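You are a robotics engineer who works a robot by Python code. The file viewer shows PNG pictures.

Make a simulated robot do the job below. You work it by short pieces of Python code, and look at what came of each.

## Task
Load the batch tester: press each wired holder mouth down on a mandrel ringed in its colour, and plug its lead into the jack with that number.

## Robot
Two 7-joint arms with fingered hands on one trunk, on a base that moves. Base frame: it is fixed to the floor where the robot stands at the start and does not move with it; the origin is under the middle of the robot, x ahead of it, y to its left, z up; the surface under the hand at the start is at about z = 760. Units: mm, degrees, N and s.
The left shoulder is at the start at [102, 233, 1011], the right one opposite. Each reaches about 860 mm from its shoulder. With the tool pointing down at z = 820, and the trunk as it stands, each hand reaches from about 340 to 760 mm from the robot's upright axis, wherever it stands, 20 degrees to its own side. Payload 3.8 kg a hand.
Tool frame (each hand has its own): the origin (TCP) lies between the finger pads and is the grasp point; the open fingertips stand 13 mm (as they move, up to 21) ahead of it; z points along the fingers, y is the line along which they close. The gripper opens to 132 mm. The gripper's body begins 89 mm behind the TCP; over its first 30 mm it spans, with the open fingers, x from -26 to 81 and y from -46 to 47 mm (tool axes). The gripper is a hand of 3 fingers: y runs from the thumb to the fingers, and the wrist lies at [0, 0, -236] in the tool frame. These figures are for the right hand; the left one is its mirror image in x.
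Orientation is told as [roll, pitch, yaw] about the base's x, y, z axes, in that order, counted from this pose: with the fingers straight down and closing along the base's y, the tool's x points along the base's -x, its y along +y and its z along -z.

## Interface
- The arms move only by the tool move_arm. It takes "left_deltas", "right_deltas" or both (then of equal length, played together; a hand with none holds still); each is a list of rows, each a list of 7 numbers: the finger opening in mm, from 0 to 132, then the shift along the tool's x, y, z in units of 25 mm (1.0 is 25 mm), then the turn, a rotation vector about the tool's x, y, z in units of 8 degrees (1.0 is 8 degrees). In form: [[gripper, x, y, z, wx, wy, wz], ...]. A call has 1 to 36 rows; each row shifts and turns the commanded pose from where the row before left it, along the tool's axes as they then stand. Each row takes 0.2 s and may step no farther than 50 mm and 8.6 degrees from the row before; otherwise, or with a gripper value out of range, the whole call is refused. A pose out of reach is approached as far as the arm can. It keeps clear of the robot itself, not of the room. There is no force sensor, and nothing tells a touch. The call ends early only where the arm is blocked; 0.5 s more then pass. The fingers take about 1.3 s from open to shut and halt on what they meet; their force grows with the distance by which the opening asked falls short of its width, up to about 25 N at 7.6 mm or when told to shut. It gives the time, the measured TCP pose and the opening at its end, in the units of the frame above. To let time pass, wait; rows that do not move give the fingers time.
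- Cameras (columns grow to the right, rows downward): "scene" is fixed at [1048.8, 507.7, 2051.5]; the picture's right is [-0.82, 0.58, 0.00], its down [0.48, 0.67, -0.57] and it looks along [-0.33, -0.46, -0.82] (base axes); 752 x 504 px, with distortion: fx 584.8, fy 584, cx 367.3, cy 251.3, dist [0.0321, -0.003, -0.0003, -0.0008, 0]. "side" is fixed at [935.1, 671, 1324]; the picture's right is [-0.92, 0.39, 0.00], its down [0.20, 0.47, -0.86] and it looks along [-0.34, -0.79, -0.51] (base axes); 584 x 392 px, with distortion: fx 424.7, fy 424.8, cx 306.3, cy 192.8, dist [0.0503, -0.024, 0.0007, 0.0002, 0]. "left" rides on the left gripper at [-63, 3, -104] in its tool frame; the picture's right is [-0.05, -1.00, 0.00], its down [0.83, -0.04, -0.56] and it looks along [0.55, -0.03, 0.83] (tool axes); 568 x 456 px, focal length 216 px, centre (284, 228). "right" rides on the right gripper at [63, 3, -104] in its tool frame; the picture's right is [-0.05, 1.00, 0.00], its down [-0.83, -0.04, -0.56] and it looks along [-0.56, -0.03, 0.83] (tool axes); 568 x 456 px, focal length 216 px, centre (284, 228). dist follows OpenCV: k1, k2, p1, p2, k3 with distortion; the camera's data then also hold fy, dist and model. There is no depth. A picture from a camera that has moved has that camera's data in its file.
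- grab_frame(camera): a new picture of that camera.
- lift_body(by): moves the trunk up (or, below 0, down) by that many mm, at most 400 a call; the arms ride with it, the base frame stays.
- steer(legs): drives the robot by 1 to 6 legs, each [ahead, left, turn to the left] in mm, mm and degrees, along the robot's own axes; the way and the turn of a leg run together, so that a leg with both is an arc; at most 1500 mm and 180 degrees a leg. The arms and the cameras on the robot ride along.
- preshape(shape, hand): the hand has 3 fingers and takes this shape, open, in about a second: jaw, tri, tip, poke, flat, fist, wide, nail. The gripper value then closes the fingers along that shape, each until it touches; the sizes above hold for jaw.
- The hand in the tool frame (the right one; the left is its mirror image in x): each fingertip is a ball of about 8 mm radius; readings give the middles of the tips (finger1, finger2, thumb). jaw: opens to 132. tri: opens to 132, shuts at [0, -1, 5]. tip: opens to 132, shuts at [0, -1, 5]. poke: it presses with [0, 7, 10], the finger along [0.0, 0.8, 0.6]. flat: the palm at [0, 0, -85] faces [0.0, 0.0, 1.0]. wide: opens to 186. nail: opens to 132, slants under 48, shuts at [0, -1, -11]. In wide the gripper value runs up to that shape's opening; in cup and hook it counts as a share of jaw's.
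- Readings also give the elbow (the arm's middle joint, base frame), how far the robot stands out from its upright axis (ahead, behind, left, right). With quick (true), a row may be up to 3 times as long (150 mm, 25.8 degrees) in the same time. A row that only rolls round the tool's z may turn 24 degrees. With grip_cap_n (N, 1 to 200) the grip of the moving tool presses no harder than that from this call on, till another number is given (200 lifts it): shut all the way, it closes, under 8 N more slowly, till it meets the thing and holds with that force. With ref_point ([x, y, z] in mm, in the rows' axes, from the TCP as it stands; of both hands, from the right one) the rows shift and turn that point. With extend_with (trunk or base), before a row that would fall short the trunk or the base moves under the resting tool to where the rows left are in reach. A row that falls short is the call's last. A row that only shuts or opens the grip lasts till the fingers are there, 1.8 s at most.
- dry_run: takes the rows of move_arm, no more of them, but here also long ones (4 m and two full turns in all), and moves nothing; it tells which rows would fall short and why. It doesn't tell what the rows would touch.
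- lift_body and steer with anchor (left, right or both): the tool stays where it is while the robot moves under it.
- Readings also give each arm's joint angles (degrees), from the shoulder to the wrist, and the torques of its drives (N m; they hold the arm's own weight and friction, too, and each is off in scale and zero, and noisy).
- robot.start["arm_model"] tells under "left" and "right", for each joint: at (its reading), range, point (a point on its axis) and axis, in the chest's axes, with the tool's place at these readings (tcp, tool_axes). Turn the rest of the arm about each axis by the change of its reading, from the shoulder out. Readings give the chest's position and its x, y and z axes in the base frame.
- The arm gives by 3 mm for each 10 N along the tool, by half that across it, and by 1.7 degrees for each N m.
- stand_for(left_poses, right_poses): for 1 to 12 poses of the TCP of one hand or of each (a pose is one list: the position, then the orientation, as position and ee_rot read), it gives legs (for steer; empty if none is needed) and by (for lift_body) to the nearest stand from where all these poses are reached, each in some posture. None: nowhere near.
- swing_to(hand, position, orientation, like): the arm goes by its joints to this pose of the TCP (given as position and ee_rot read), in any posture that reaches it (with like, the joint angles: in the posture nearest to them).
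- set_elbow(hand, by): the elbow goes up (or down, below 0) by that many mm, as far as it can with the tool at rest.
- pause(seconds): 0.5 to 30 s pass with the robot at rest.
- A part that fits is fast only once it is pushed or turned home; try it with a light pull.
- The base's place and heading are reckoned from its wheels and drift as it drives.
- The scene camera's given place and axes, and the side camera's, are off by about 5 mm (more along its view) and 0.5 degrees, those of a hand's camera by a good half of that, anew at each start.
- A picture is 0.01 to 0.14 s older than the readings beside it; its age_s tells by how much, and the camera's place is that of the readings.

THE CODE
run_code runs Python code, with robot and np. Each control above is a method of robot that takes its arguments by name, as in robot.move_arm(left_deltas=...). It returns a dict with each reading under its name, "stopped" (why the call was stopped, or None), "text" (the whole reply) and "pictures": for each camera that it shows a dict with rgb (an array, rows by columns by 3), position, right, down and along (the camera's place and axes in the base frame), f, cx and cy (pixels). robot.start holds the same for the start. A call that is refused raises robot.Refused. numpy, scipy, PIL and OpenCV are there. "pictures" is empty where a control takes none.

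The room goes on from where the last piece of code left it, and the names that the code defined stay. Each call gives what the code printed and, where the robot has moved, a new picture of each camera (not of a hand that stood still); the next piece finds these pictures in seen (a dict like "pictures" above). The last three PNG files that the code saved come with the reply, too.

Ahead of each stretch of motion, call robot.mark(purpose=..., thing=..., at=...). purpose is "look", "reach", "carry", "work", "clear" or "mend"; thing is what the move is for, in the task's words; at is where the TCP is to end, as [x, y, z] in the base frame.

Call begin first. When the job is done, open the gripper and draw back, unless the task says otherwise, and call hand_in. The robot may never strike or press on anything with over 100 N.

Request:
begin()

```text
The code runs in /workdir/runs/start0.
time: 0.0
left_position: [438.6, 29.1, 984.1]
left_ee_rot: [0.1, -0.1, 0.0]
left_gripper_width: 131.7
left_shape: jaw
left_fingertips: [[-11.9, 73.9, 5.2], [12.3, 73.8, 5.1], [0.5, -74.7, 4.4]]
left_joint angles: [135.5, 48.3, -60.9, 99.6, -68.1, 108.0, -2.6]
left_joint torques: [15.16, 3.32, 5.86, -1.63, -0.06, -0.08, 0.03]
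left_elbow: [396.6, 306.2, 1117.9]
right_position: [306.6, -211.7, 1054.3]
right_ee_rot: [0.0, 0.0, -0.1]
right_gripper_width: 131.8
right_shape: jaw
right_fingertips: [[11.6, 73.4, 4.5], [-11.8, 74.5, 5.0], [0.4, -75.8, 3.7]]
right_joint angles: [44.9, 144.9, 27.5, 117.1, -26.4, 92.3, 139.4]
right_joint torques: [3.41, 5.0, 2.71, -4.87, 0.01, -0.02, 0.0]
right_elbow: [102.2, -426.5, 1251.7]
trunk travel left (down, up): [-300.0, 182.0]
robot x, y, heading: [-1.0, -2.0, 0.0]
stands out: [526.0, 289.0, 371.0, 504.0]
chest position: [54.8, 1.0, 1001.0]
chest axes: [[0.8433, 0.0, -0.5375], [0.0, 1.0, 0.0], [0.5375, 0.0, 0.8433]]
at 0 s; pictures: scene, right, left, side
```

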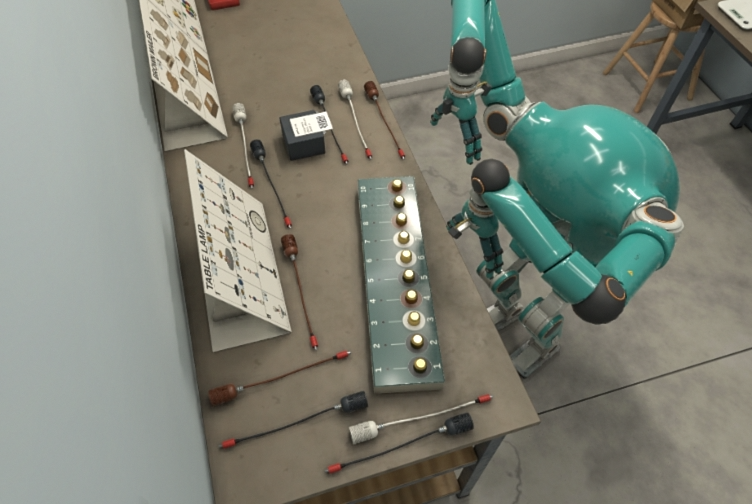

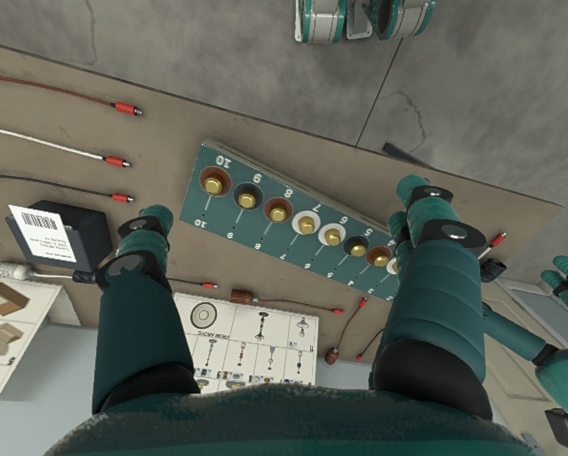

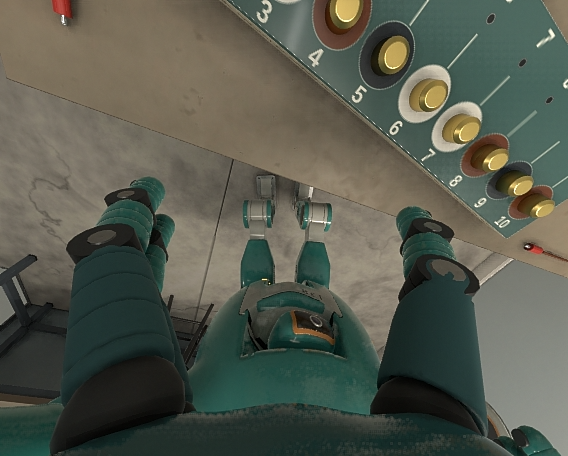

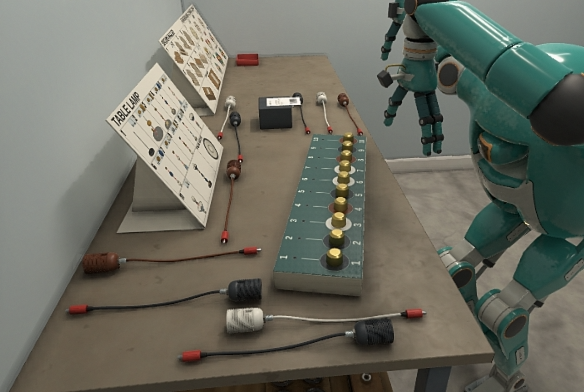

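```python
import numpy as np, cv2, json
from PIL import Image
st=robot.start
print(st.keys())
for k,v in st['pictures'].items():
    print(k,{a:(b if a!='rgb' else b.shape) for a,b in v.items()})
print(json.dumps(st['arm_model'],default=str))
def up(img,box,s,name):
    x0,y0,x1,y1=box
    im=Image.fromarray(img[y0:y1,x0:x1]).resize(((x1-x0)*s,(y1-y0)*s),Image.LANCZOS)
    im.save(name)
P0=st['pictures']
up(P0['scene']['rgb'],(190,60,450,280),5,'a.png')
up(P0['scene']['rgb'],(190,270,520,490),4,'b.png')
up(P0['side']['rgb'],(40,70,460,380),3,'c.png')
```

```text
dict_keys(['stopped', 'text', 'time', 'left_position', 'left_ee_rot', 'left_gripper_width', 'left_shape', 'left_fingertips', 'left_joint angles', 'left_joint torques', 'left_elbow', 'right_position', 'right_ee_rot', 'right_gripper_width', 'right_shape', 'right_fingertips', 'right_joint angles', 'right_joint torques', 'right_elbow', 'trunk travel left (down, up)', 'robot x, y, heading', 'stands out', 'chest position', 'chest axes', 'pictures', 'arm_model'])
scene {'position': array([1048.8,  507.7, 2051.5]), 'right': array([-0.8158,  0.5783,  0.    ]), 'down': array([ 0.4767,  0.6725, -0.5662]), 'along': array([-0.3274, -0.4619, -0.8243]), 'f': 584.8, 'cx': 367.3, 'cy': 251.3, 'fy': 584.0, 'dist': array([ 0.0321, -0.003 , -0.0003, -0.0008,  0.    ]), 'model': 'radial', 'age_s': 0.062, 'rgb': (504, 752, 3)}
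right {'position': array([ 243.9, -208.9, 1157.8]), 'right': array([ 5.210e-02,  9.987e-01, -8.000e-04]), 'down': array([ 0.8304, -0.0429,  0.5555]), 'along': array([ 0.5547, -0.0296, -0.8316]), 'f': 216.4, 'cx': 284.0, 'cy': 228.0, 'age_s': 0.033, 'rgb': (456, 568, 3)}
left {'position': array([ 499.9,   31.4, 1089.6]), 'right': array([ 0.0519, -0.9986,  0.0012]), 'down': array([-0.8307, -0.0424,  0.5552]), 'along': array([-0.5544, -0.0297, -0.8317]), 'f': 216.4, 'cx': 284.0, 'cy': 228.0, 'age_s': 0.029, 'rgb': (456, 568, 3)}
side {'position': array([ 935.1,  671. , 1324. ]), 'right': array([-0.9195,  0.3931,  0.    ]), 'down': array([ 0.2022,  0.4731, -0.8575]), 'along': array([-0.3371, -0.7885, -0.5145]), 'f': 424.7, 'cx': 306.3, 'cy': 192.8, 'fy': 424.8, 'dist': array([ 0.0503, -0.024 ,  0.0007,  0.0002,  0.    ]), 'model': 'radial', 'age_s': 0.089, 'rgb': (392, 584, 3)}
{"left": {"at": [135.49, 48.33, -60.86, 99.58, -68.1, 108.03, -2.57], "range": [[-66.0, 170.0], [-23.0, 147.0], [-147.0, 147.0], [2.0, 144.0], [-164.0, 164.0], [-115.0, 115.0], [-172.0, 172.0]], "point": [[20.0, 173.9, 0.0], [34.3, 232.6, 33.4], [92.3, 262.9, 104.6], [226.9, 306.8, 282.8], [231.8, 221.0, 333.4], [205.5, 28.8, 391.0], [235.1, 28.8, 344.7]], "axis": [[0.0, -0.9553, -0.2955], [-0.7131, -0.2072, 0.6698], [-0.6001, -0.3137, -0.7359], [0.7994, -0.2702, -0.5367], [0.13, 0.9498, -0.2846], [0.8424, 0.0456, 0.5369], [-0.5375, 0.0005, 0.8433]], "slides": [false, false, false, false, false, false, false], "tcp": [332.6, 28.7, 191.7], "tool_axes": [[-0.8433, -0.0007, -0.5375], [-0.0004, 1.0, -0.0008], [0.5375, -0.0005, -0.8433]]}, "right": {"at": [44.93, 144.94, 27.5, 117.08, -26.43, 92.3, 139.41], "range": [[-66.0, 170.0], [-23.0, 147.0], [-147.0, 147.0], [2.0, 144.0], [-164.0, 164.0], [-115.0, 115.0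], [-172.0, 172.0]], "point": [[20.0, -173.9, 0.0], [34.4, -241.2, 5.7], [-7.4, -301.8, 68.3], [-94.0, -427.7, 237.1], [-50.3, -364.8, 300.9], [56.2, -211.2, 378.5], [85.8, -211.2, 332.1]], "axis": [[0.0, -0.9553, 0.2955], [-0.708, -0.2087, -0.6747], [-0.4323, -0.6273, 0.6477], [-0.8222, 0.5691, 0.0024], [0.5264, 0.7589, 0.3834], [-0.64, 0.6506, -0.4089], [0.5382, -0.0003, -0.8428]], "slides": [false, false, false, false, false, false, false], "tcp": [183.4, -211.3, 179.3], "tool_axes": [[-0.8428, -0.0001, -0.5382], [0.0001, 1.0, -0.0003], [0.5382, -0.0003, -0.8428]]}}
at 0 s; pictures: a.png, b.png, c.png
```

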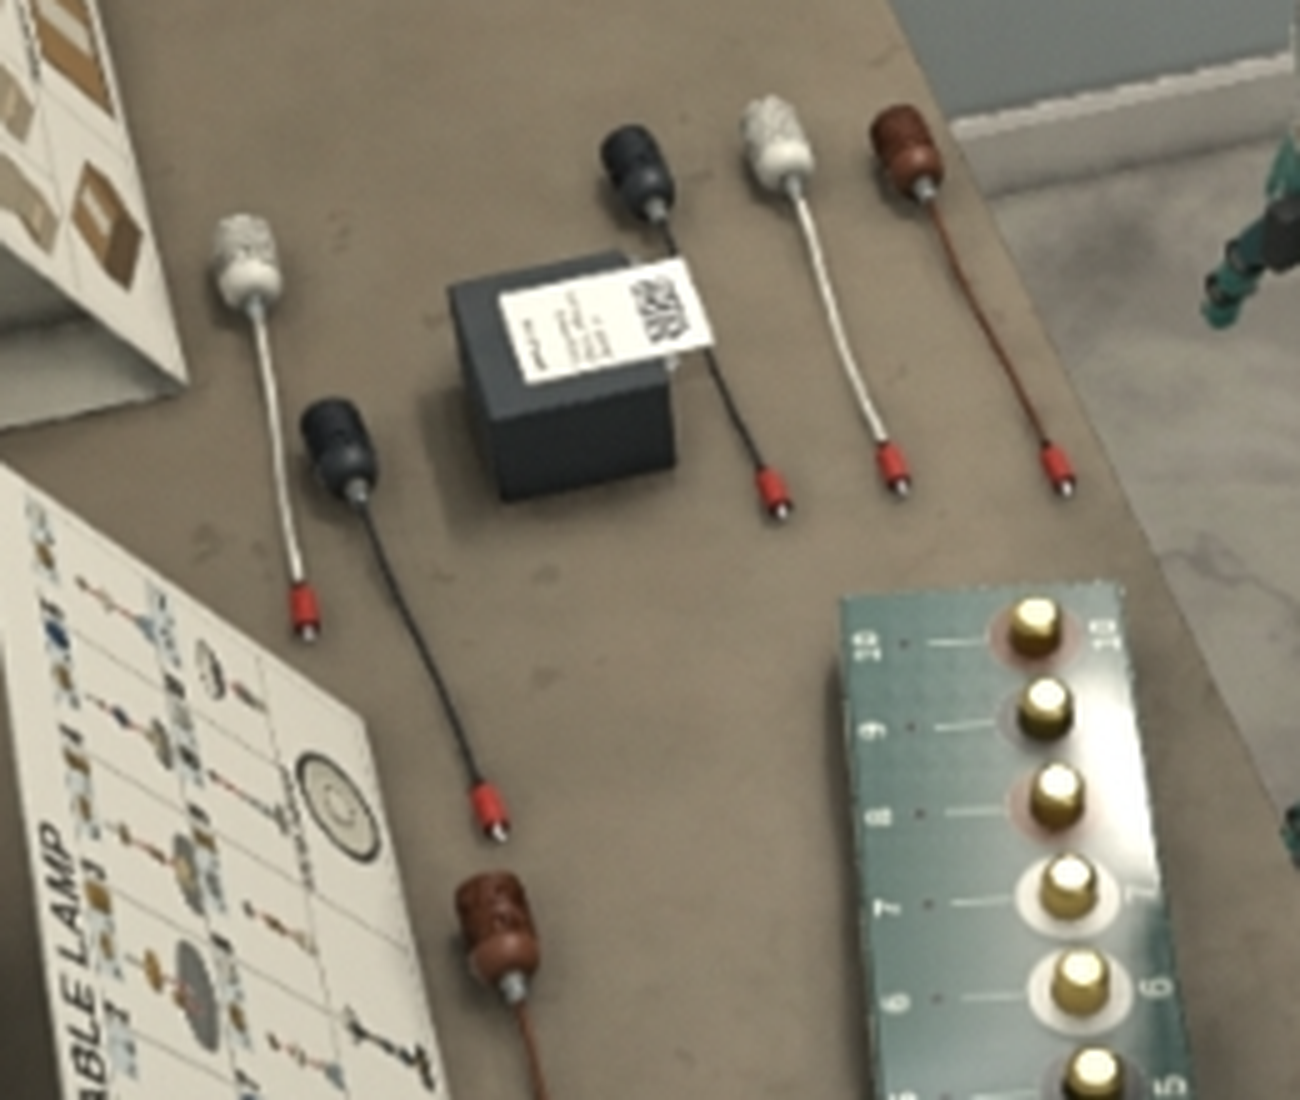

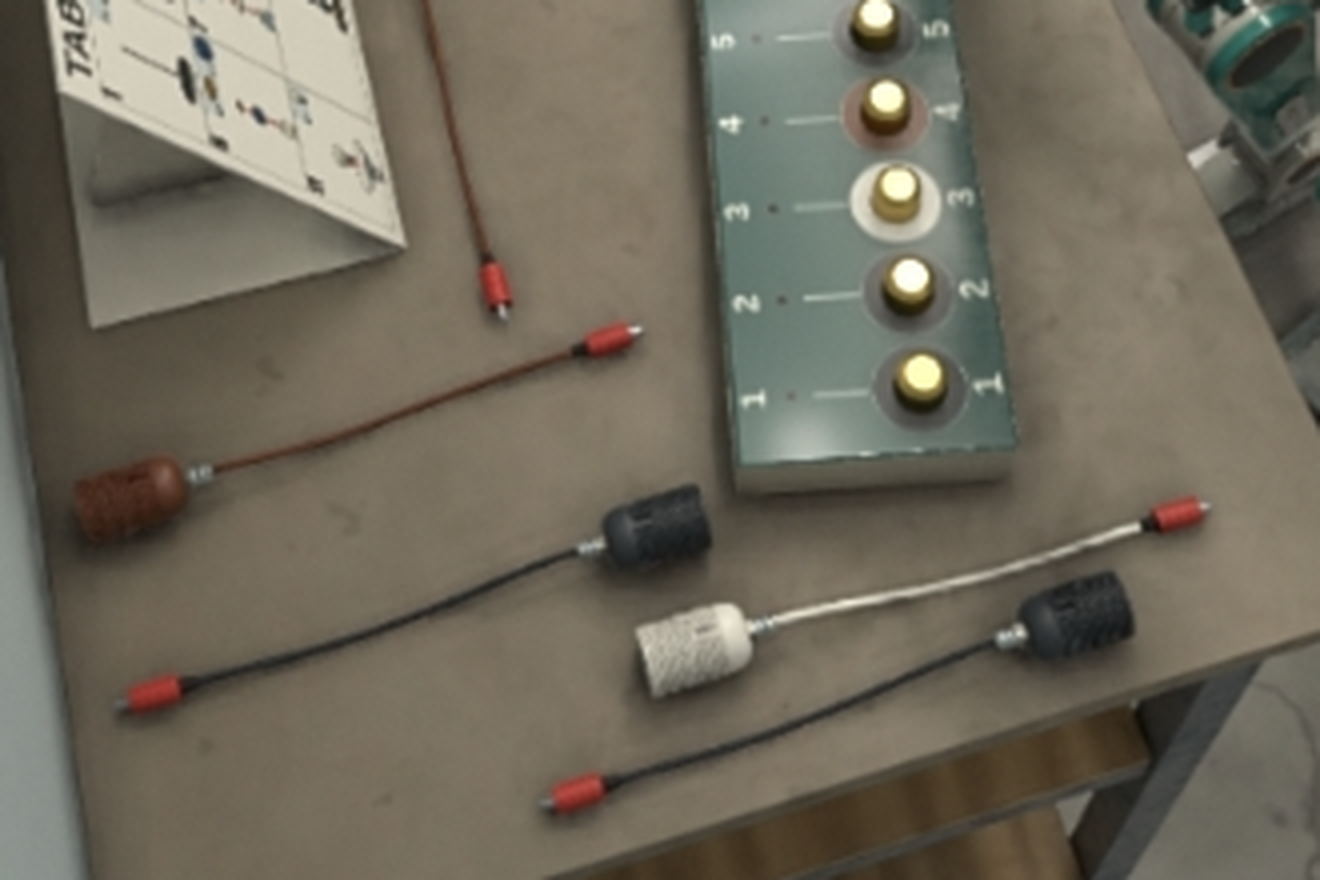

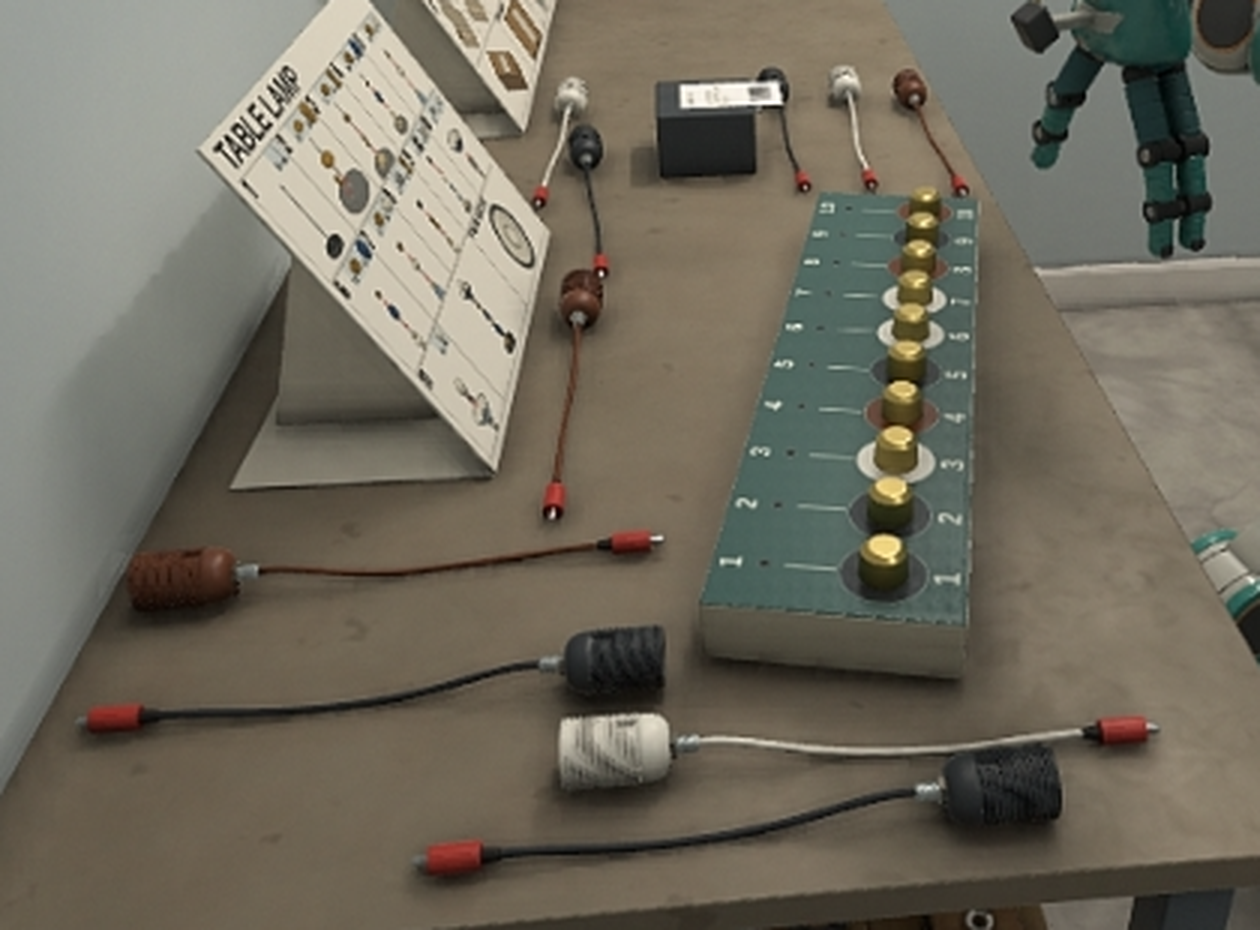

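```python
up(P0['left']['rgb'],(200,0,568,280),4,'a.png')
up(P0['right']['rgb'],(0,60,300,330),4,'b.png')
up(P0['right']['rgb'],(180,120,420,380),5,'c.png')
```

```text
at 0 s; pictures: a.png, b.png, c.png
```

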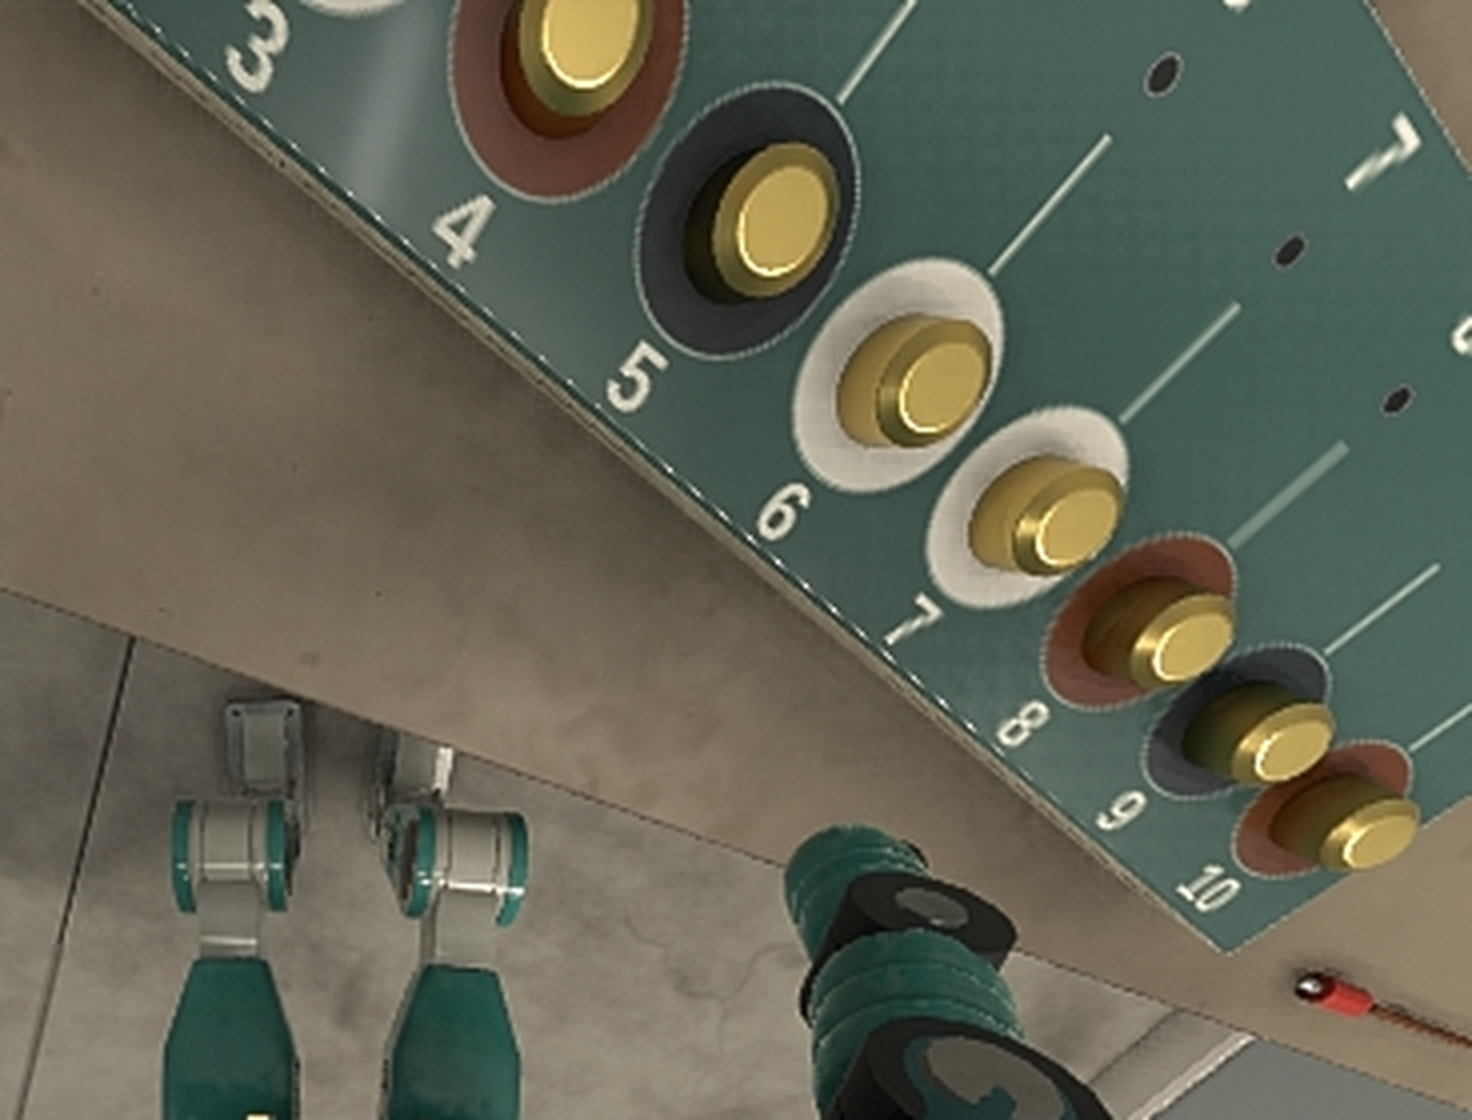

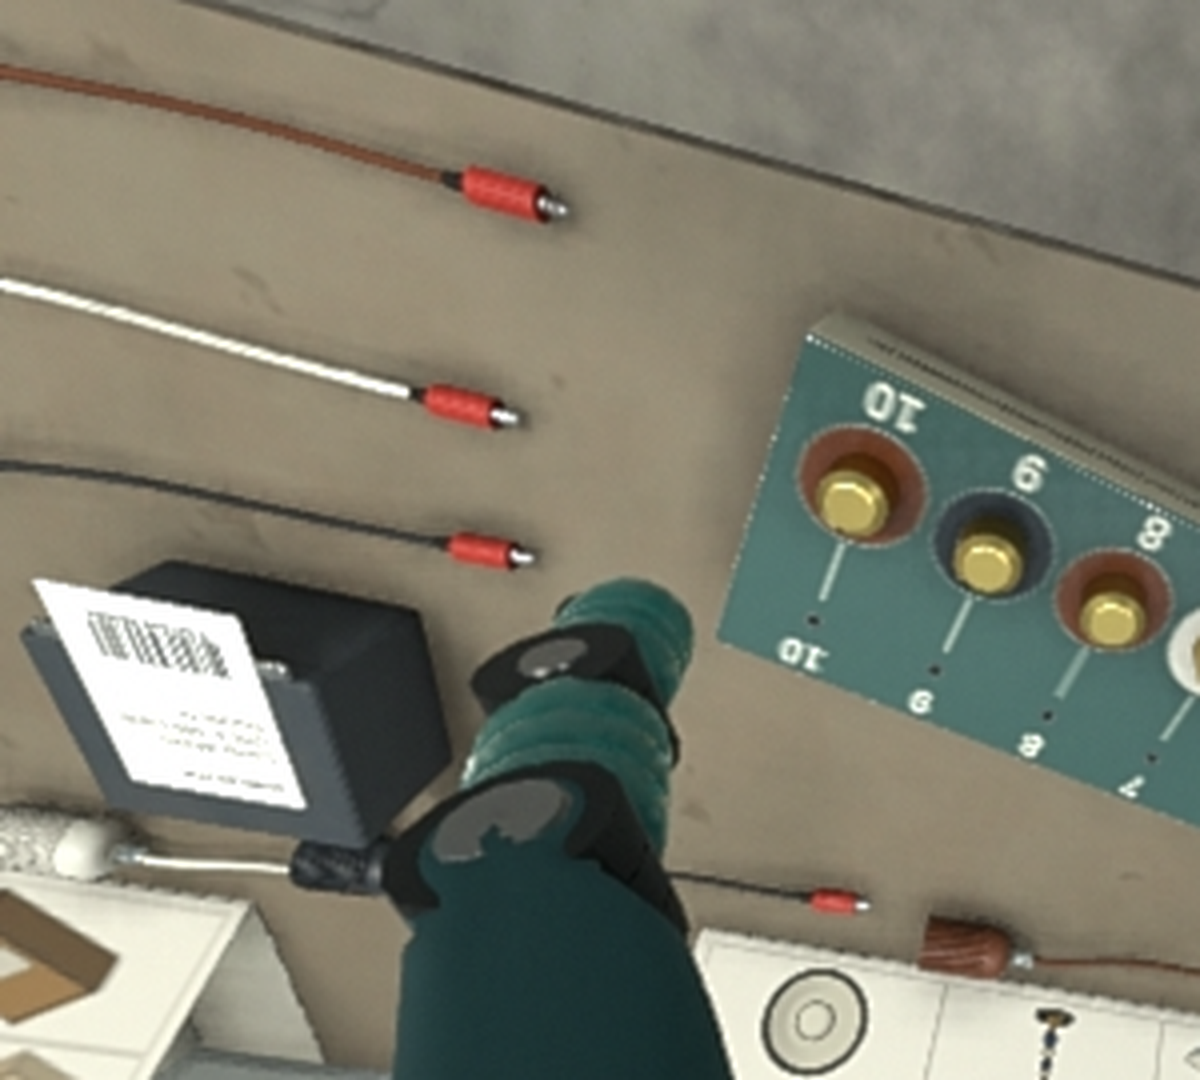

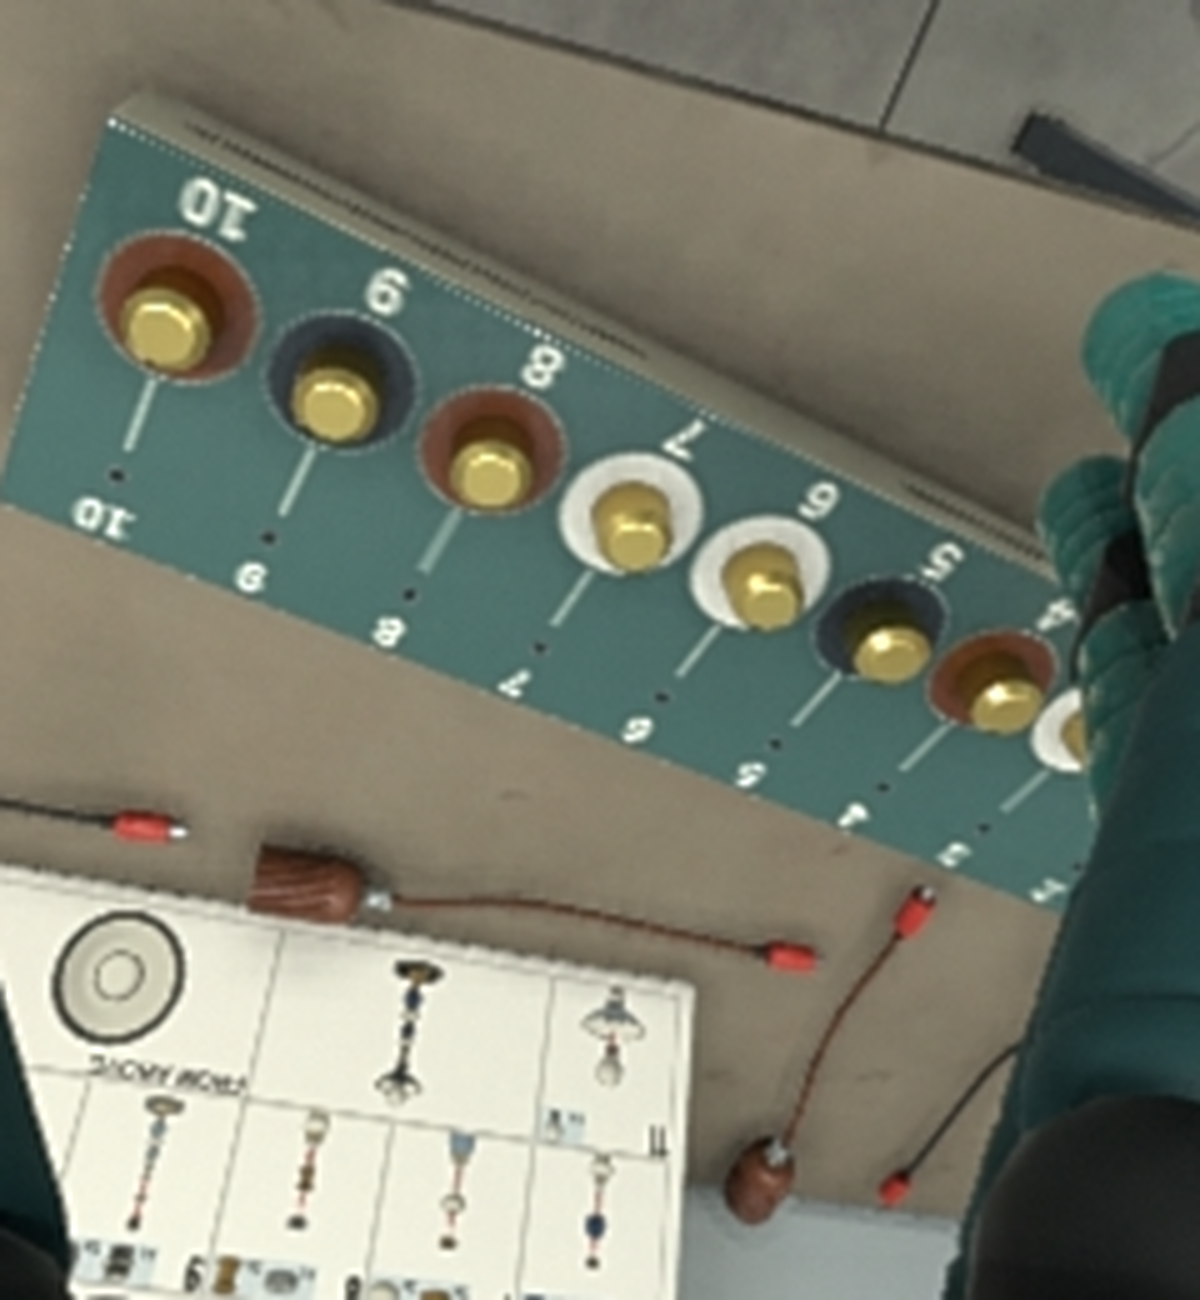

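```python
from scipy.spatial.transform import Rotation as Rot
from scipy.optimize import least_squares
def camR(c):
    R=np.array([c['right'],c['down'],c['along']],float)
    u,s,vt=np.linalg.svd(R); return u@vt
def proj(c,X):
    X=np.atleast_2d(np.array(X,float))
    q=(X-c['position'])@camR(c).T
    x=q[:,0]/q[:,2]; y=q[:,1]/q[:,2]
    if 'dist' in c:
        k1,k2,p1,p2,k3=c['dist']; r2=x*x+y*y; g=1+k1*r2+k2*r2**2+k3*r2**3
        x,y=x*g+2*p1*x*y+p2*(r2+2*x*x), y*g+p1*(r2+2*y*y)+2*p2*x*y
    return np.stack([c['f']*x+c['cx'],c.get('fy',c['f'])*y+c['cy']],1)
def ray(c,uv):
    K=np.array([[c['f'],0,c['cx']],[0,c.get('fy',c['f']),c['cy']],[0,0,1]])
    p=cv2.undistortPoints(np.array([[uv]],float),K,np.array(c.get('dist',np.zeros(5)),float))[0,0]
    d=camR(c).T@np.array([p[0],p[1],1]); return d/np.linalg.norm(d)
def onz(c,uv,z):
    d=ray(c,uv); return c['position']+d*(z-c['position'][2])/d[2]
def tri(obs):
    A=np.zeros((3,3));b=np.zeros(3)
    for c,uv in obs:
        d=ray(c,uv); M=np.eye(3)-np.outer(d,d); A+=M; b+=M@c['position']
    X=np.linalg.solve(A,b)
    return X,[np.round(proj(c,X)[0]-uv,1) for c,uv in obs]
def darkc(img,uv,r=3):
    g=img.astype(float).mean(2)
    u,v=uv
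    for it in range(4):
        x0,y0=int(round(u)),int(round(v))
        w=g[y0-r:y0+r+1,x0-r:x0+r+1]
        bg=np.median(np.r_[w[0],w[-1],w[:,0],w[:,-1]])
        d=np.clip(bg-w-0.25*(bg-w.min()),0,None)
        yy,xx=np.mgrid[y0-r:y0+r+1,x0-r:x0+r+1]
        u,v=(d*xx).sum()/d.sum(),(d*yy).sum()/d.sum()
    return np.array([u,v])
def z2p(pt,box,s): return np.array([(pt[0]+.5)/s-.5+box[0],(pt[1]+.5)/s-.5+box[1]])
J={'scene':{},'side':{},'left':{},'right':{}}
for n,p in {10:(905,643),9:(911,728),8:(920,813),7:(928,904),6:(937,998)}.items(): J['scene'][n]=darkc(P0['scene']['rgb'],z2p(p,(190,60),5),2)
for n,p in {5:(757,38),4:(765,120),3:(773,208),2:(782,299),1:(792,396)}.items(): J['scene'][n]=darkc(P0['scene']['rgb'],z2p(p,(190,270),4),2)
for n,p in {1:(765,563),2:(778,505),3:(790,453),4:(801,407),5:(811,365),6:(820,328),7:(828,294),8:(836,263),9:(843,235),10:(850,208)}.items(): J['side'][n]=darkc(P0['side']['rgb'],z2p(p,(40,70),3),2)
for n,p in {6:(1162,75),7:(1290,250),8:(1397,400)}.items(): J['left'][n]=darkc(P0['left']['rgb'],z2p(p,(200,0),4),7)
for n,p in {10:(117,474),9:(268,538),8:(409,594),7:(540,647),6:(661,696),5:(775,743),4:(882,787),3:(983,828)}.items(): J['right'][n]=darkc(P0['right']['rgb'],z2p(p,(180,120),5),3)
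np.set_printoptions(precision=2,suppress=True,linewidth=160)
for n in range(1,11):
    print(n,*tri([(P0[k],J[k][n]) for k in J if n in J[k]]))
```

```text
1 [712.7  104.59 822.89] [array([-1.6,  0.8]), array([ 2.1, -0.6])]
2 [682.74  54.37 823.19] [array([-1.8,  0.8]), array([ 2.2, -0.6])]
3 [647.47  -8.67 809.99] [array([-3.3, -1.5]), array([2. , 1.3]), array([ 2. , -0.2])]
4 [616.77 -59.95 810.89] [array([-3.4, -1.5]), array([2. , 1.2]), array([ 2.1, -0.3])]
5 [ 586.29 -110.74  811.72] [array([-3.5, -1.9]), array([2. , 1.3]), array([ 2.3, -0.3])]
6 [ 557.3  -160.45  812.59] [array([-3.8, -1. ]), array([1.7, 1.1]), array([-0.6,  4.8]), array([2.7, 0.2])]
7 [ 526.53 -210.99  813.91] [array([-3.8, -1.2]), array([1.8, 1.3]), array([-0.8,  4.6]), array([2.8, 0.4])]
8 [ 496.13 -261.05  815.03] [array([-3.8, -1.3]), array([1.7, 1.2]), array([-1. ,  4.4]), array([2.9, 0.3])]
9 [ 464.47 -311.97  816.28] [array([-3.4, -1.6]), array([2.4, 0.6]), array([ 2.6, -0.3])]
10 [ 434.01 -361.41  817.9 ] [array([-3.4, -1.6]), array([2.6, 0.5]), array([ 2.8, -0.1])]
at 0 s; pictures: none, as the robot has not moved
```

```python
def redblobs(img,minpx=6):
    f=img.astype(float); r,g,b=f[...,0],f[...,1],f[...,2]
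    m=(r>130)&(r>1.9*g)&(r>1.9*b)&(r-g>85)
    n,l,s,c=cv2.connectedComponentsWithStats(m.astype(np.uint8))
    return [(c[i],s[i,4]) for i in range(1,n) if s[i,4]>=minpx]
for k in P0:
    print(k)
    for c,a in redblobs(P0[k]['rgb']): print('  ',c,a,onz(P0[k],c,767))
def rectify(c,z,x0,x1,y0,y1,res=1.0,O=np.zeros(2),ang=0):
    # image rows: +x up, columns: -y right
    xs=np.arange(x1,x0,-res); ys=np.arange(y1,y0,-res)
    X,Y=np.meshgrid(xs,ys,indexing='ij')
    ca,sa=np.cos(np.radians(ang)),np.sin(np.radians(ang))
    W=np.stack([O[0]+ca*X-sa*Y,O[1]+sa*X+ca*Y,np.full(X.shape,z,float)],-1).reshape(-1,3)
    uv=proj(c,W); bad=((W-c['position'])@camR(c)[2])<1; uv[bad]=-10
    uv=uv.reshape(X.shape+(2,)).astype(np.float32)
    return cv2.remap(c['rgb'],uv[...,0],uv[...,1],cv2.INTER_CUBIC)
im=rectify(P0['scene'],770,0,1250,-1000,550,1.0)
im=np.ascontiguousarray(im)
for x in range(0,1250,100):
    cv2.line(im,(0,1250-x),(1550,1250-x),(255,255,0),1); cv2.putText(im,str(x),(2,1250-x-2),0,.5,(255,255,0),1)
for y in range(-1000,550,100):
    cv2.line(im,(550-y,0),(550-y,1250),(255,255,0),1); cv2.putText(im,str(y),(550-y+2,14),0,.5,(255,255,0),1)
Image.fromarray(im).save('a.png')
```

```text
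scene
   [218.41   0.93] 54 [  335.2  -1459.28   767.  ]
   [368. 152.] 13 [ 326.62 -507.4   767.  ]
   [400.91 152.27] 11 [ 246.39 -449.14  767.  ]
   [344. 157.] 13 [ 397.15 -532.16  767.  ]
   [250.38 180.69] 16 [ 671.28 -610.95  767.  ]
   [287.29 220.53] 17 [ 659.15 -424.08  767.  ]
   [313.42 340.45] 31 [795.39 -74.23 767.  ]
   [341.64 353.92] 25 [759.56  -5.69 767.  ]
   [484.19 397.58] 26 [555.32 270.16 767.  ]
   [228.68 442.24] 34 [1074.16   24.38  767.  ]
   [333.77 467.38] 40 [917.86 200.45 767.  ]
right
   [124.39 107.64] 137 [ 262.55 -463.39  767.  ]
   [114.16 161.  ] 98 [ 343.92 -520.67  767.  ]
   [119.15 197.31] 74 [ 414.55 -545.82  767.  ]
   [497.89 240.53] 45 [563.46 257.52 767.  ]
   [208.07 285.3 ] 30 [ 675.9  -432.45  767.  ]
   [362. 303.] 19 [770.4  -16.04 767.  ]
   [337.91 311.36] 22 [805.4  -80.69 767.  ]
   [358.17 357.83] 6 [1083.28   16.03  767.  ]
left
   [60.52  6.24] 184 [555.88 271.9  767.  ]
   [536.23 249.85] 47 [ 259.14 -467.76  767.  ]
side
   [224.57 234.61] 23 [804.21 -89.62 767.  ]
   [250.46 248.62] 13 [766.39 -20.24 767.  ]
   [ 78.58 307.08] 26 [1087.1    16.89  767.  ]
   [414.96 311.23] 26 [553.75 257.79 767.  ]
   [190.88 353.49] 59 [925.81 192.92 767.  ]
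at 0 s; pictures: a.png
```

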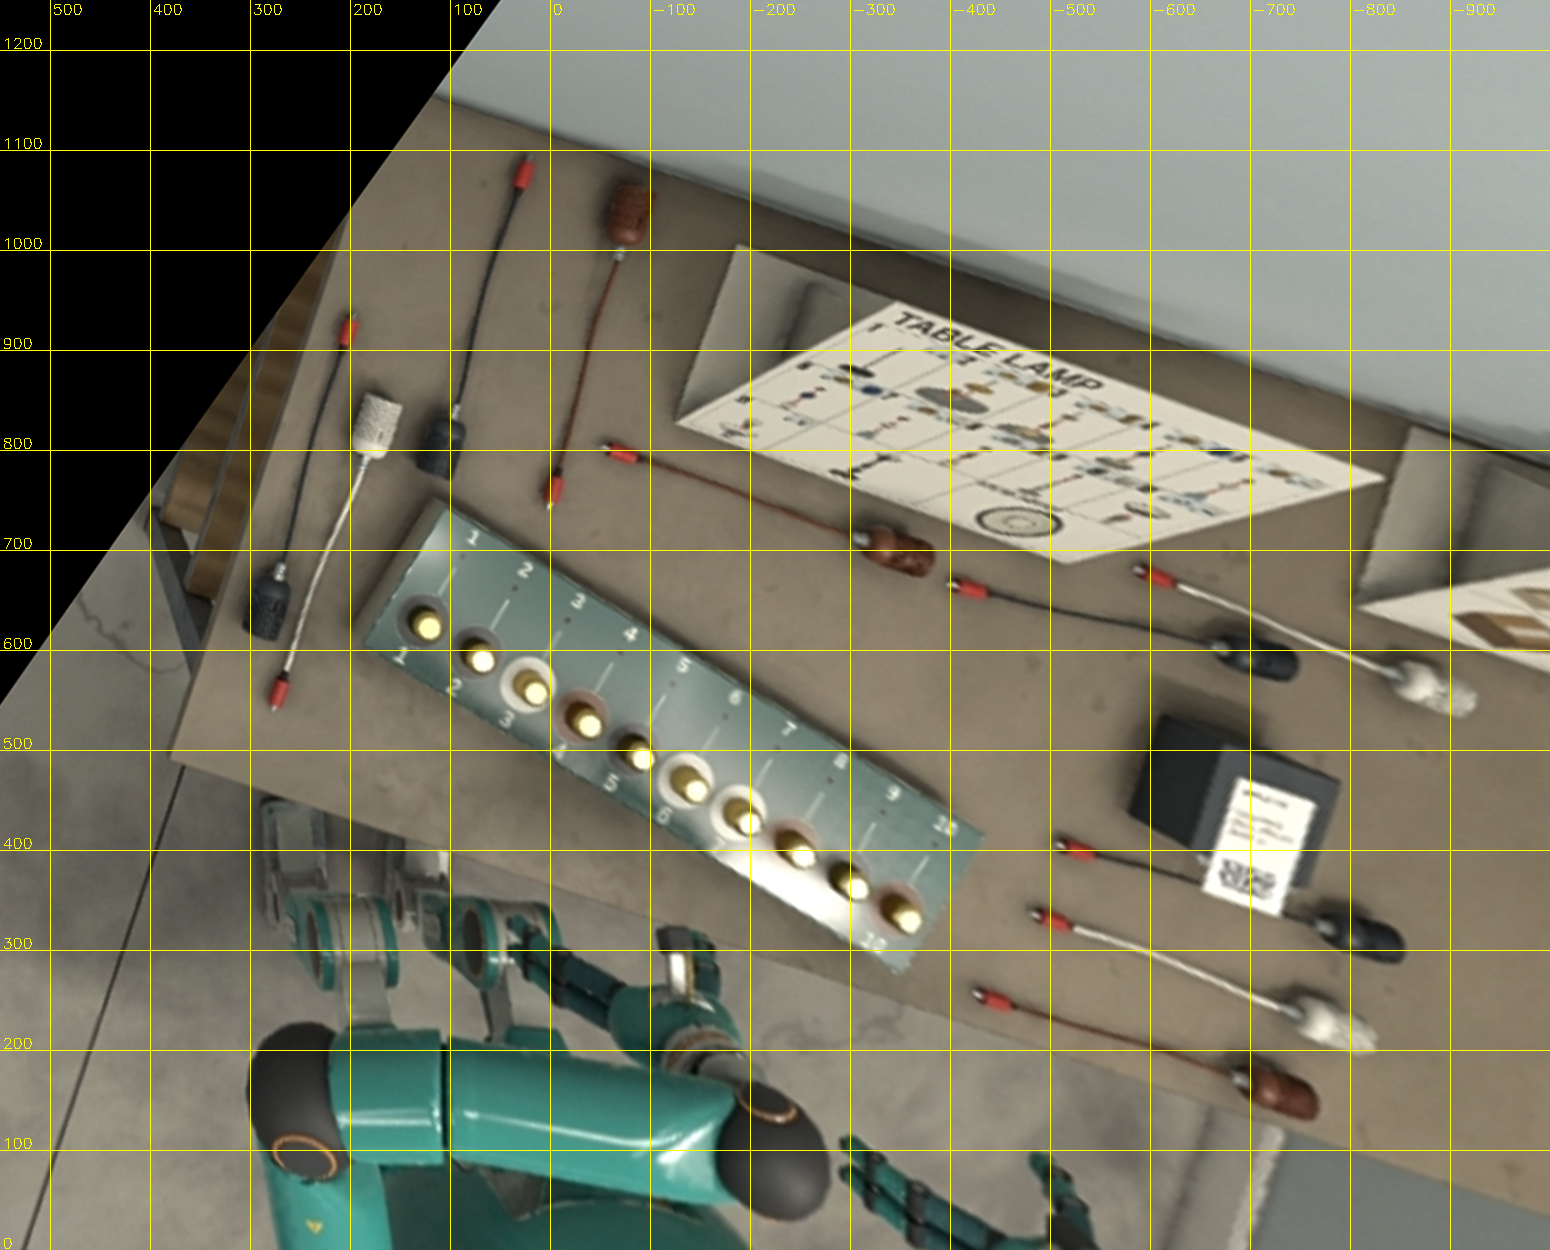

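```python
M={'left':{n:z2p(p,(200,0),4) for n,p in {5:(782,215),6:(942,383),7:(1076,521),8:(1191,643),9:(1290,747),10:(1375,836)}.items()},
'right':{n:z2p(p,(180,120),5) for n,p in {10:(163,328),9:(334,404),8:(491,474),7:(635,540),6:(768,600),5:(891,656),4:(1005,706)}.items()},
'scene':{**{n:z2p(p,(190,60),5) for n,p in {10:(1037,617),9:(1047,696),8:(1058,783),7:(1070,874),6:(1082,969),5:(1095,1068)}.items()},**{n:z2p(p,(190,270),4) for n,p in {4:(886,100),3:(899,186),2:(911,276),1:(924,373)}.items()}},
'side':{n:z2p(p,(40,70),3) for n,p in {1:(884,546),2:(891,488),3:(897,436),4:(903,390),5:(907,349),6:(911,312),7:(915,278),8:(919,248),9:(922,220),10:(925,194)}.items()}}
RG={'left':{n:z2p(p,(200,0),4) for n,p in {5:(748,221),6:(898,375),7:(1028,506),8:(1140,620)}.items()},
'right':{n:z2p(p,(180,120),5) for n,p in {10:(178,305),9:(341,381),8:(492,450),7:(631,514),6:(760,573)}.items()}}
CO={'left':{'n10':z2p((1228,953),(200,0),4)},
'right':{'n10':z2p((112,120),(180,120),5),'f10':z2p((720,637),(0,60),4)},
'scene':{'n10':z2p((1118,581),(190,60),5),'f10':z2p((841,597),(190,60),5),'n1':z2p((1017,447),(190,270),4),'f1':z2p((737,465),(190,270),4)},
'side':{'n10':z2p((980,199),(40,70),3),'f10':z2p((822,193),(40,70),3),'n1':z2p((968,624),(40,70),3),'f1':z2p((700,602),(40,70),3)}}
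PL={'a':{'scene':(400.9,152.3),'right':(124.4,107.6),'left':(533.5,248.7),'side':z2p((960,184),(40,70),3)},
'b':{'scene':(368,152.3),'right':(114.2,161),'side':z2p((869,180),(40,70),3)},
'c':{'scene':(344,157.2),'right':(119.2,197.3),'side':z2p((803,181),(40,70),3)},
'd':{'scene':(287.3,220.5),'right':(208.1,285.3),'side':z2p((601,264),(40,70),3)},
'e':{'scene':(313.4,340.4),'right':(337.9,311.4),'side':z2p((554,498),(40,70),3)},
'f':{'scene':(341.6,354.3),'right':(362,303),'side':z2p((630,542),(40,70),3)},
'g':{'scene':(484.2,397.8),'right':(497.9,240.5),'side':z2p((1122,729),(40,70),3)},
'h':{'scene':(228.2,442.6),'right':(358.2,357.8),'side':z2p((114,718),(40,70),3)},
'i':{'scene':(333.8,467.7),'side':z2p((454,858),(40,70),3)}}
cams=['scene','side','left','right']
def adj(c,d):
    R=camR(c); R2=Rot.from_rotvec(np.radians(d[3:6])).as_matrix()@R
    o=dict(c); o['position']=c['position']+R.T@d[:3]; o['right'],o['down'],o['along']=R2
    o['cx']=c['cx']+PC; o['cy']=c['cy']+PC
    return o
def tpt(T,a,b,h=0):
    u=np.array([np.sin(T[3]),np.cos(T[3]),0]); nn=np.array([u[1],-u[0],0])
    return np.array(T[:3])+u*a+nn*b+np.array([0,0,h])
def resid(p,show=False):
    T=p[24:28]; pitch,jo,mh,ea,en,ef,zp=p[28:35]; r=[]
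    C={k:adj(P0[k],p[6*i:6*i+6]) for i,k in enumerate(cams)}
    for i,k in enumerate(cams):
        s=np.array([5,5,8,.5,.5,.5]) if i<2 else np.array([2.5,2.5,2.5,.3,.3,.3])
        r+=list(p[6*i:6*i+6]/s)
    def add(tag,k,X,uv,s):
        e=proj(C[k],X)[0]-uv; r.extend(e/s)
        if show and np.abs(e).max()>.6: print(tag,k,e)
    for k in cams:
        for n,uv in J[k].items(): add(('J',n),k,tpt(T,(5.5-n)*pitch,jo),uv,.3)
        for n,uv in M[k].items(): add(('M',n),k,tpt(T,(5.5-n)*pitch,0,mh),uv,.4)
        for n,uv in RG.get(k,{}).items(): add(('R',n),k,tpt(T,(5.5-n)*pitch,0,0),uv,.5)
        for n,uv in CO[k].items(): add(n,k,tpt(T,ea*(1 if n[1:]=='1' else -1),en if n[0]=='n' else ef,0),uv,.7)
    for i,(n,o) in enumerate(PL.items()):
        for k,uv in o.items(): add(n,k,[p[35+2*i],p[36+2*i],zp],np.array(uv),.7)
    return np.array(r)
for PC in (0,-0.5):
    p=np.r_[np.zeros(24),500,-100,810,np.radians(31),60,75,22,310,-45,100,767,np.concatenate([onz(P0['scene'],o['scene'],767)[:2] for o in PL.values()])]
    s=least_squares(resid,p,loss='soft_l1'); p=s.x
    print(PC,s.cost); print(p[:24].reshape(4,6)); print(p[24:27],np.degrees(p[27]),p[28:35]); print(p[35:].reshape(-1,2))
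    cov=np.linalg.inv(s.jac.T@s.jac); print('sd',np.sqrt(np.diag(cov))[24:35])
_=resid(p,True)
```

```text
0 43.51606330844037
[[-2.5   1.77 -3.07 -0.06  0.48  0.46]
 [ 0.94  4.34  8.42  0.11  0.1  -0.45]
 [ 0.66  0.31  2.25 -0.37 -0.03 -0.12]
 [ 0.63  2.43 -1.88 -0.2  -0.28 -0.21]]
[513.48 -99.34 808.37] 30.728987380304755 [ 59.84  73.63  19.34 306.9  -51.16 105.62 767.28]
[[ 261.9  -460.14]
 [ 343.55 -517.72]
 [ 413.73 -542.34]
 [ 674.71 -430.37]
 [ 807.17  -78.91]
 [ 771.64  -10.75]
 [ 564.98  263.78]
 [1086.57   22.31]
 [ 926.83  198.21]]
sd [2.38 1.99 3.36 0.   0.34 0.49 0.38 1.87 0.79 1.11 3.73]
-0.5 43.64270610601237
[[-2.7   1.57 -2.43 -0.11  0.51  0.47]
 [ 0.88  3.77  9.01  0.04  0.15 -0.44]
 [ 0.24  0.21  2.15 -0.43 -0.03 -0.12]
 [ 0.34  2.29 -1.94 -0.26 -0.23 -0.22]]
[513.46 -99.17 809.18] 30.738374046511222 [ 59.78  73.53  19.31 306.64 -51.08 105.49 768.15]
[[ 261.92 -459.71]
 [ 343.55 -517.18]
 [ 413.72 -541.73]
 [ 674.59 -429.7 ]
 [ 806.86  -78.69]
 [ 771.36  -10.64]
 [ 564.97  263.34]
 [1085.99   22.4 ]
 [ 926.36  198.02]]
sd [2.35 1.92 3.27 0.   0.33 0.48 0.38 1.82 0.78 1.09 3.64]
('M', 10) scene [-0.23 -0.73]
n10 side [-0.64 -0.11]
n1 side [-0.4  -0.72]
f1 side [ 0.23 -0.82]
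('R', 5) left [0.54 1.16]
('R', 6) left [0.36 0.95]
('R', 7) left [-0.15  1.02]
('R', 8) left [-0.42  0.96]
('M', 4) right [0.67 0.65]
n10 right [-0.08 -1.15]
f10 right [-0.95  0.48]
a left [0.95 0.84]
b side [-0.01 -0.67]
g right [-0.42 -0.68]
h right [0.66 0.11]
at 0 s; pictures: none, as the robot has not moved
```

```python
PC=-0.5
CAL={k:p[6*i:6*i+6].copy() for i,k in enumerate(cams)}
TT=p[24:28].copy(); PITCH=59.9; JO=73.7; MH=19.5
def cam(k,src=None):
    src=src or seen
    return adj(src[k],CAL[k])
C0={k:adj(P0[k],CAL[k]) for k in cams}
# holder: nipple centre, body centre, mouth centre (scene, side)
H={'K1':dict(sc=[z2p(q,(190,270),4) for q in [(1010,637),(1077,615)]],sd=[z2p(q,(40,70),3) for q in [(930,792),(1003,785)]]),
'W1':dict(sc=[z2p(q,(190,270),4) for q in [(764,626),(695,649)]],sd=[z2p(q,(40,70),3) for q in [(687,743),(614,751)]]),
'K2':dict(sc=[z2p(q,(190,270),4) for q in [(591,547),(657,527)]],sd=[z2p(q,(40,70),3) for q in [(551,663),(615,660)]]),
'B1':dict(sc=[z2p(q,(190,270),4) for q in [(201,474),(132,499)]],sd=[z2p(q,(40,70),3) for q in [(247,572),(182,578)]]),
'B2':dict(sc=[z2p(q,(190,60),5) for q in [(513,987),(498,925)]],sd=[z2p(q,(40,70),3) for q in [(578,319),(582,297)]]),
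'K3':dict(sc=[z2p(q,(190,60),5) for q in [(357,492),(338,445)]],sd=[z2p(q,(40,70),3) for q in [(587,160),(585,146)]]),
'W2':dict(sc=[z2p(q,(190,60),5) for q in [(254,304),(246,260)]],sd=[z2p(q,(40,70),3) for q in [(569,107),(572,94)]]),
'K4':dict(sc=[z2p(q,(190,60),5) for q in [(655,210),(638,170)]],sd=[None,None]),
'W3':dict(sc=[z2p(q,(190,60),5) for q in [(793,186),(777,143)]],sd=[z2p(q,(40,70),3) for q in [(849,94),(845,81)]]),
'B3':dict(sc=[z2p(q,(190,60),5) for q in [(924,189),(906,149)]],sd=[z2p(q,(40,70),3) for q in [(916,100),(909,86)]])}
HP={}
for k,h in H.items():
    a=onz(C0['scene'],h['sc'][0],780); b=onz(C0['scene'],h['sc'][1],780)
    t=[tri([(C0['scene'],h['sc'][i]),(C0['side'],h['sd'][i])])[0] for i in (0,1)] if h['sd'][0] is not None else None
    HP[k]=(b,np.degrees(np.arctan2(*(b-a)[1::-1])))
    print(k,a,b,round(np.linalg.norm(a-b),1),round(HP[k][1],1),t)
im=np.ascontiguousarray(rectify(C0['side'],780,520,1120,-120,340,0.4))
Image.fromarray(im).save('a.png')
im=np.ascontiguousarray(rectify(C0['scene'],780,520,1120,-120,340,0.4))
Image.fromarray(im).save('b.png')
for nm,pt in {'edge1':z2p((1320,630),(190,270),4),'corner':(539,422),'edge2':(337,0),'wall1':(213,500),'wall2':(165,152),'card_a':(290,331),'card_b':(263,203),'card_c':(213,352),'card2':(228,137),'box_a':(290,159),'box_b':(325,153)}.items(): print(nm,onz(C0['scene'],pt,760))
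print('cardtop',tri([(C0['scene'],(205,293)),(C0['side'],(106,120))]))
print('cardtop2',tri([(C0['scene'],(185,150)),(C0['side'],(158,63))]))
print('boxtop',tri([(C0['scene'],z2p((490,418),(190,60),5)),(C0['side'],z2p((657,116),(40,70),3))]))
print('label',tri([(C0['scene'],z2p((714,344),(190,60),5)),(C0['side'],z2p((783,105),(40,70),3)),(C0['right'],z2p((238,614),(0,60),4))]))
print('label',tri([(C0['scene'],z2p((684,258),(190,60),5)),(C0['side'],z2p((779,82),(40,70),3)),(C0['right'],z2p((34,579),(0,60),4))]))
```

```text
K1 [689.66 266.05 780.  ] [651.9  277.45 780.  ] 39.4 163.2 [array([688.79, 265.22, 776.  ]), array([651.11, 276.63, 776.18])]
W1 [796.35 184.99 780.  ] [834.42 173.85 780.  ] 39.7 -16.3 [array([796.31, 184.73, 779.01]), array([834.35, 173.45, 778.44])]
K2 [849.97  94.04 780.  ] [813.36 105.49 780.  ] 38.4 162.6 [array([849.82,  93.56, 778.53]), array([813.48, 104.41, 776.56])]
B1 [1008.34  -67.98  780.  ] [1046.96  -77.03  780.  ] 39.7 -13.2 [array([1008.66,  -68.83,  777.92]), array([1046.9 ,  -77.3 ,  779.46])]
B2 [ 728.22 -310.98  780.  ] [ 714.47 -349.96  780.  ] 41.3 -109.4 [array([ 727.4 , -311.49,  779.21]), array([ 713.49, -350.6 ,  779.07])]
K3 [ 623.47 -669.57  780.  ] [ 614.15 -709.87  780.  ] 41.4 -103.0 [array([ 622.17, -670.59,  778.92]), array([ 613.61, -709.4 ,  780.52])]
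W2 [ 598.56 -846.38  780.  ] [ 584.02 -884.63  780.  ] 40.9 -110.8 [array([ 597.45, -845.98,  780.44]), array([ 584.46, -879.55,  784.7 ])]
K4 [ 347.28 -777.63  780.  ] [ 336.05 -816.13  780.  ] 40.1 -106.3 None
W3 [ 262.1  -746.25  780.  ] [ 247.67 -786.73  780.  ] 43.0 -109.6 [array([ 262.04, -744.86,  781.29]), array([ 250.67, -780.79,  785.76])]
B3 [ 194.42 -695.74  780.  ] [ 181.91 -733.93  780.  ] 40.2 -108.1 [array([ 192.06, -697.2 ,  778.25]), array([ 185.61, -727.84,  786.15])]
edge1 [540.41 356.31 760.  ]
corner [497.1  372.18 760.  ]
edge2 [  -15.52 -1240.35   760.  ]
wall1 [1164.63  106.71  760.  ]
wall2 [ 843.06 -874.12  760.  ]
card_a [ 838.98 -137.65  760.  ]
card_b [ 696.77 -531.24  760.  ]
card_c [1018.19 -194.49  760.  ]
card2 [ 657.47 -823.8   760.  ]
box_a [ 547.11 -634.97  760.  ]
box_b [ 447.34 -596.01  760.  ]
cardtop (array([ 979.54, -180.68, 1020.86]), [array([ 0.3, -0.3]), array([-0.5,  0.1])])
cardtop2 (array([ 840.57, -574.11, 1021.16]), [array([ 0.9, -0.5]), array([-0.9,  0.2])])
boxtop (array([ 549.62, -627.25,  834.03]), [array([ 0.1, -0.1]), array([-0.1,  0. ])])
label (array([ 409.75, -604.77,  833.27]), [array([0.2, 0. ]), array([-0.2,  0.1]), array([-0.3,  0.1])])
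label (array([ 386.52, -673.88,  836.35]), [array([0.2, 0.1]), array([-0.3, -0.2]), array([ 0. , -0.4])])
at 0 s; pictures: a.png, b.png
```

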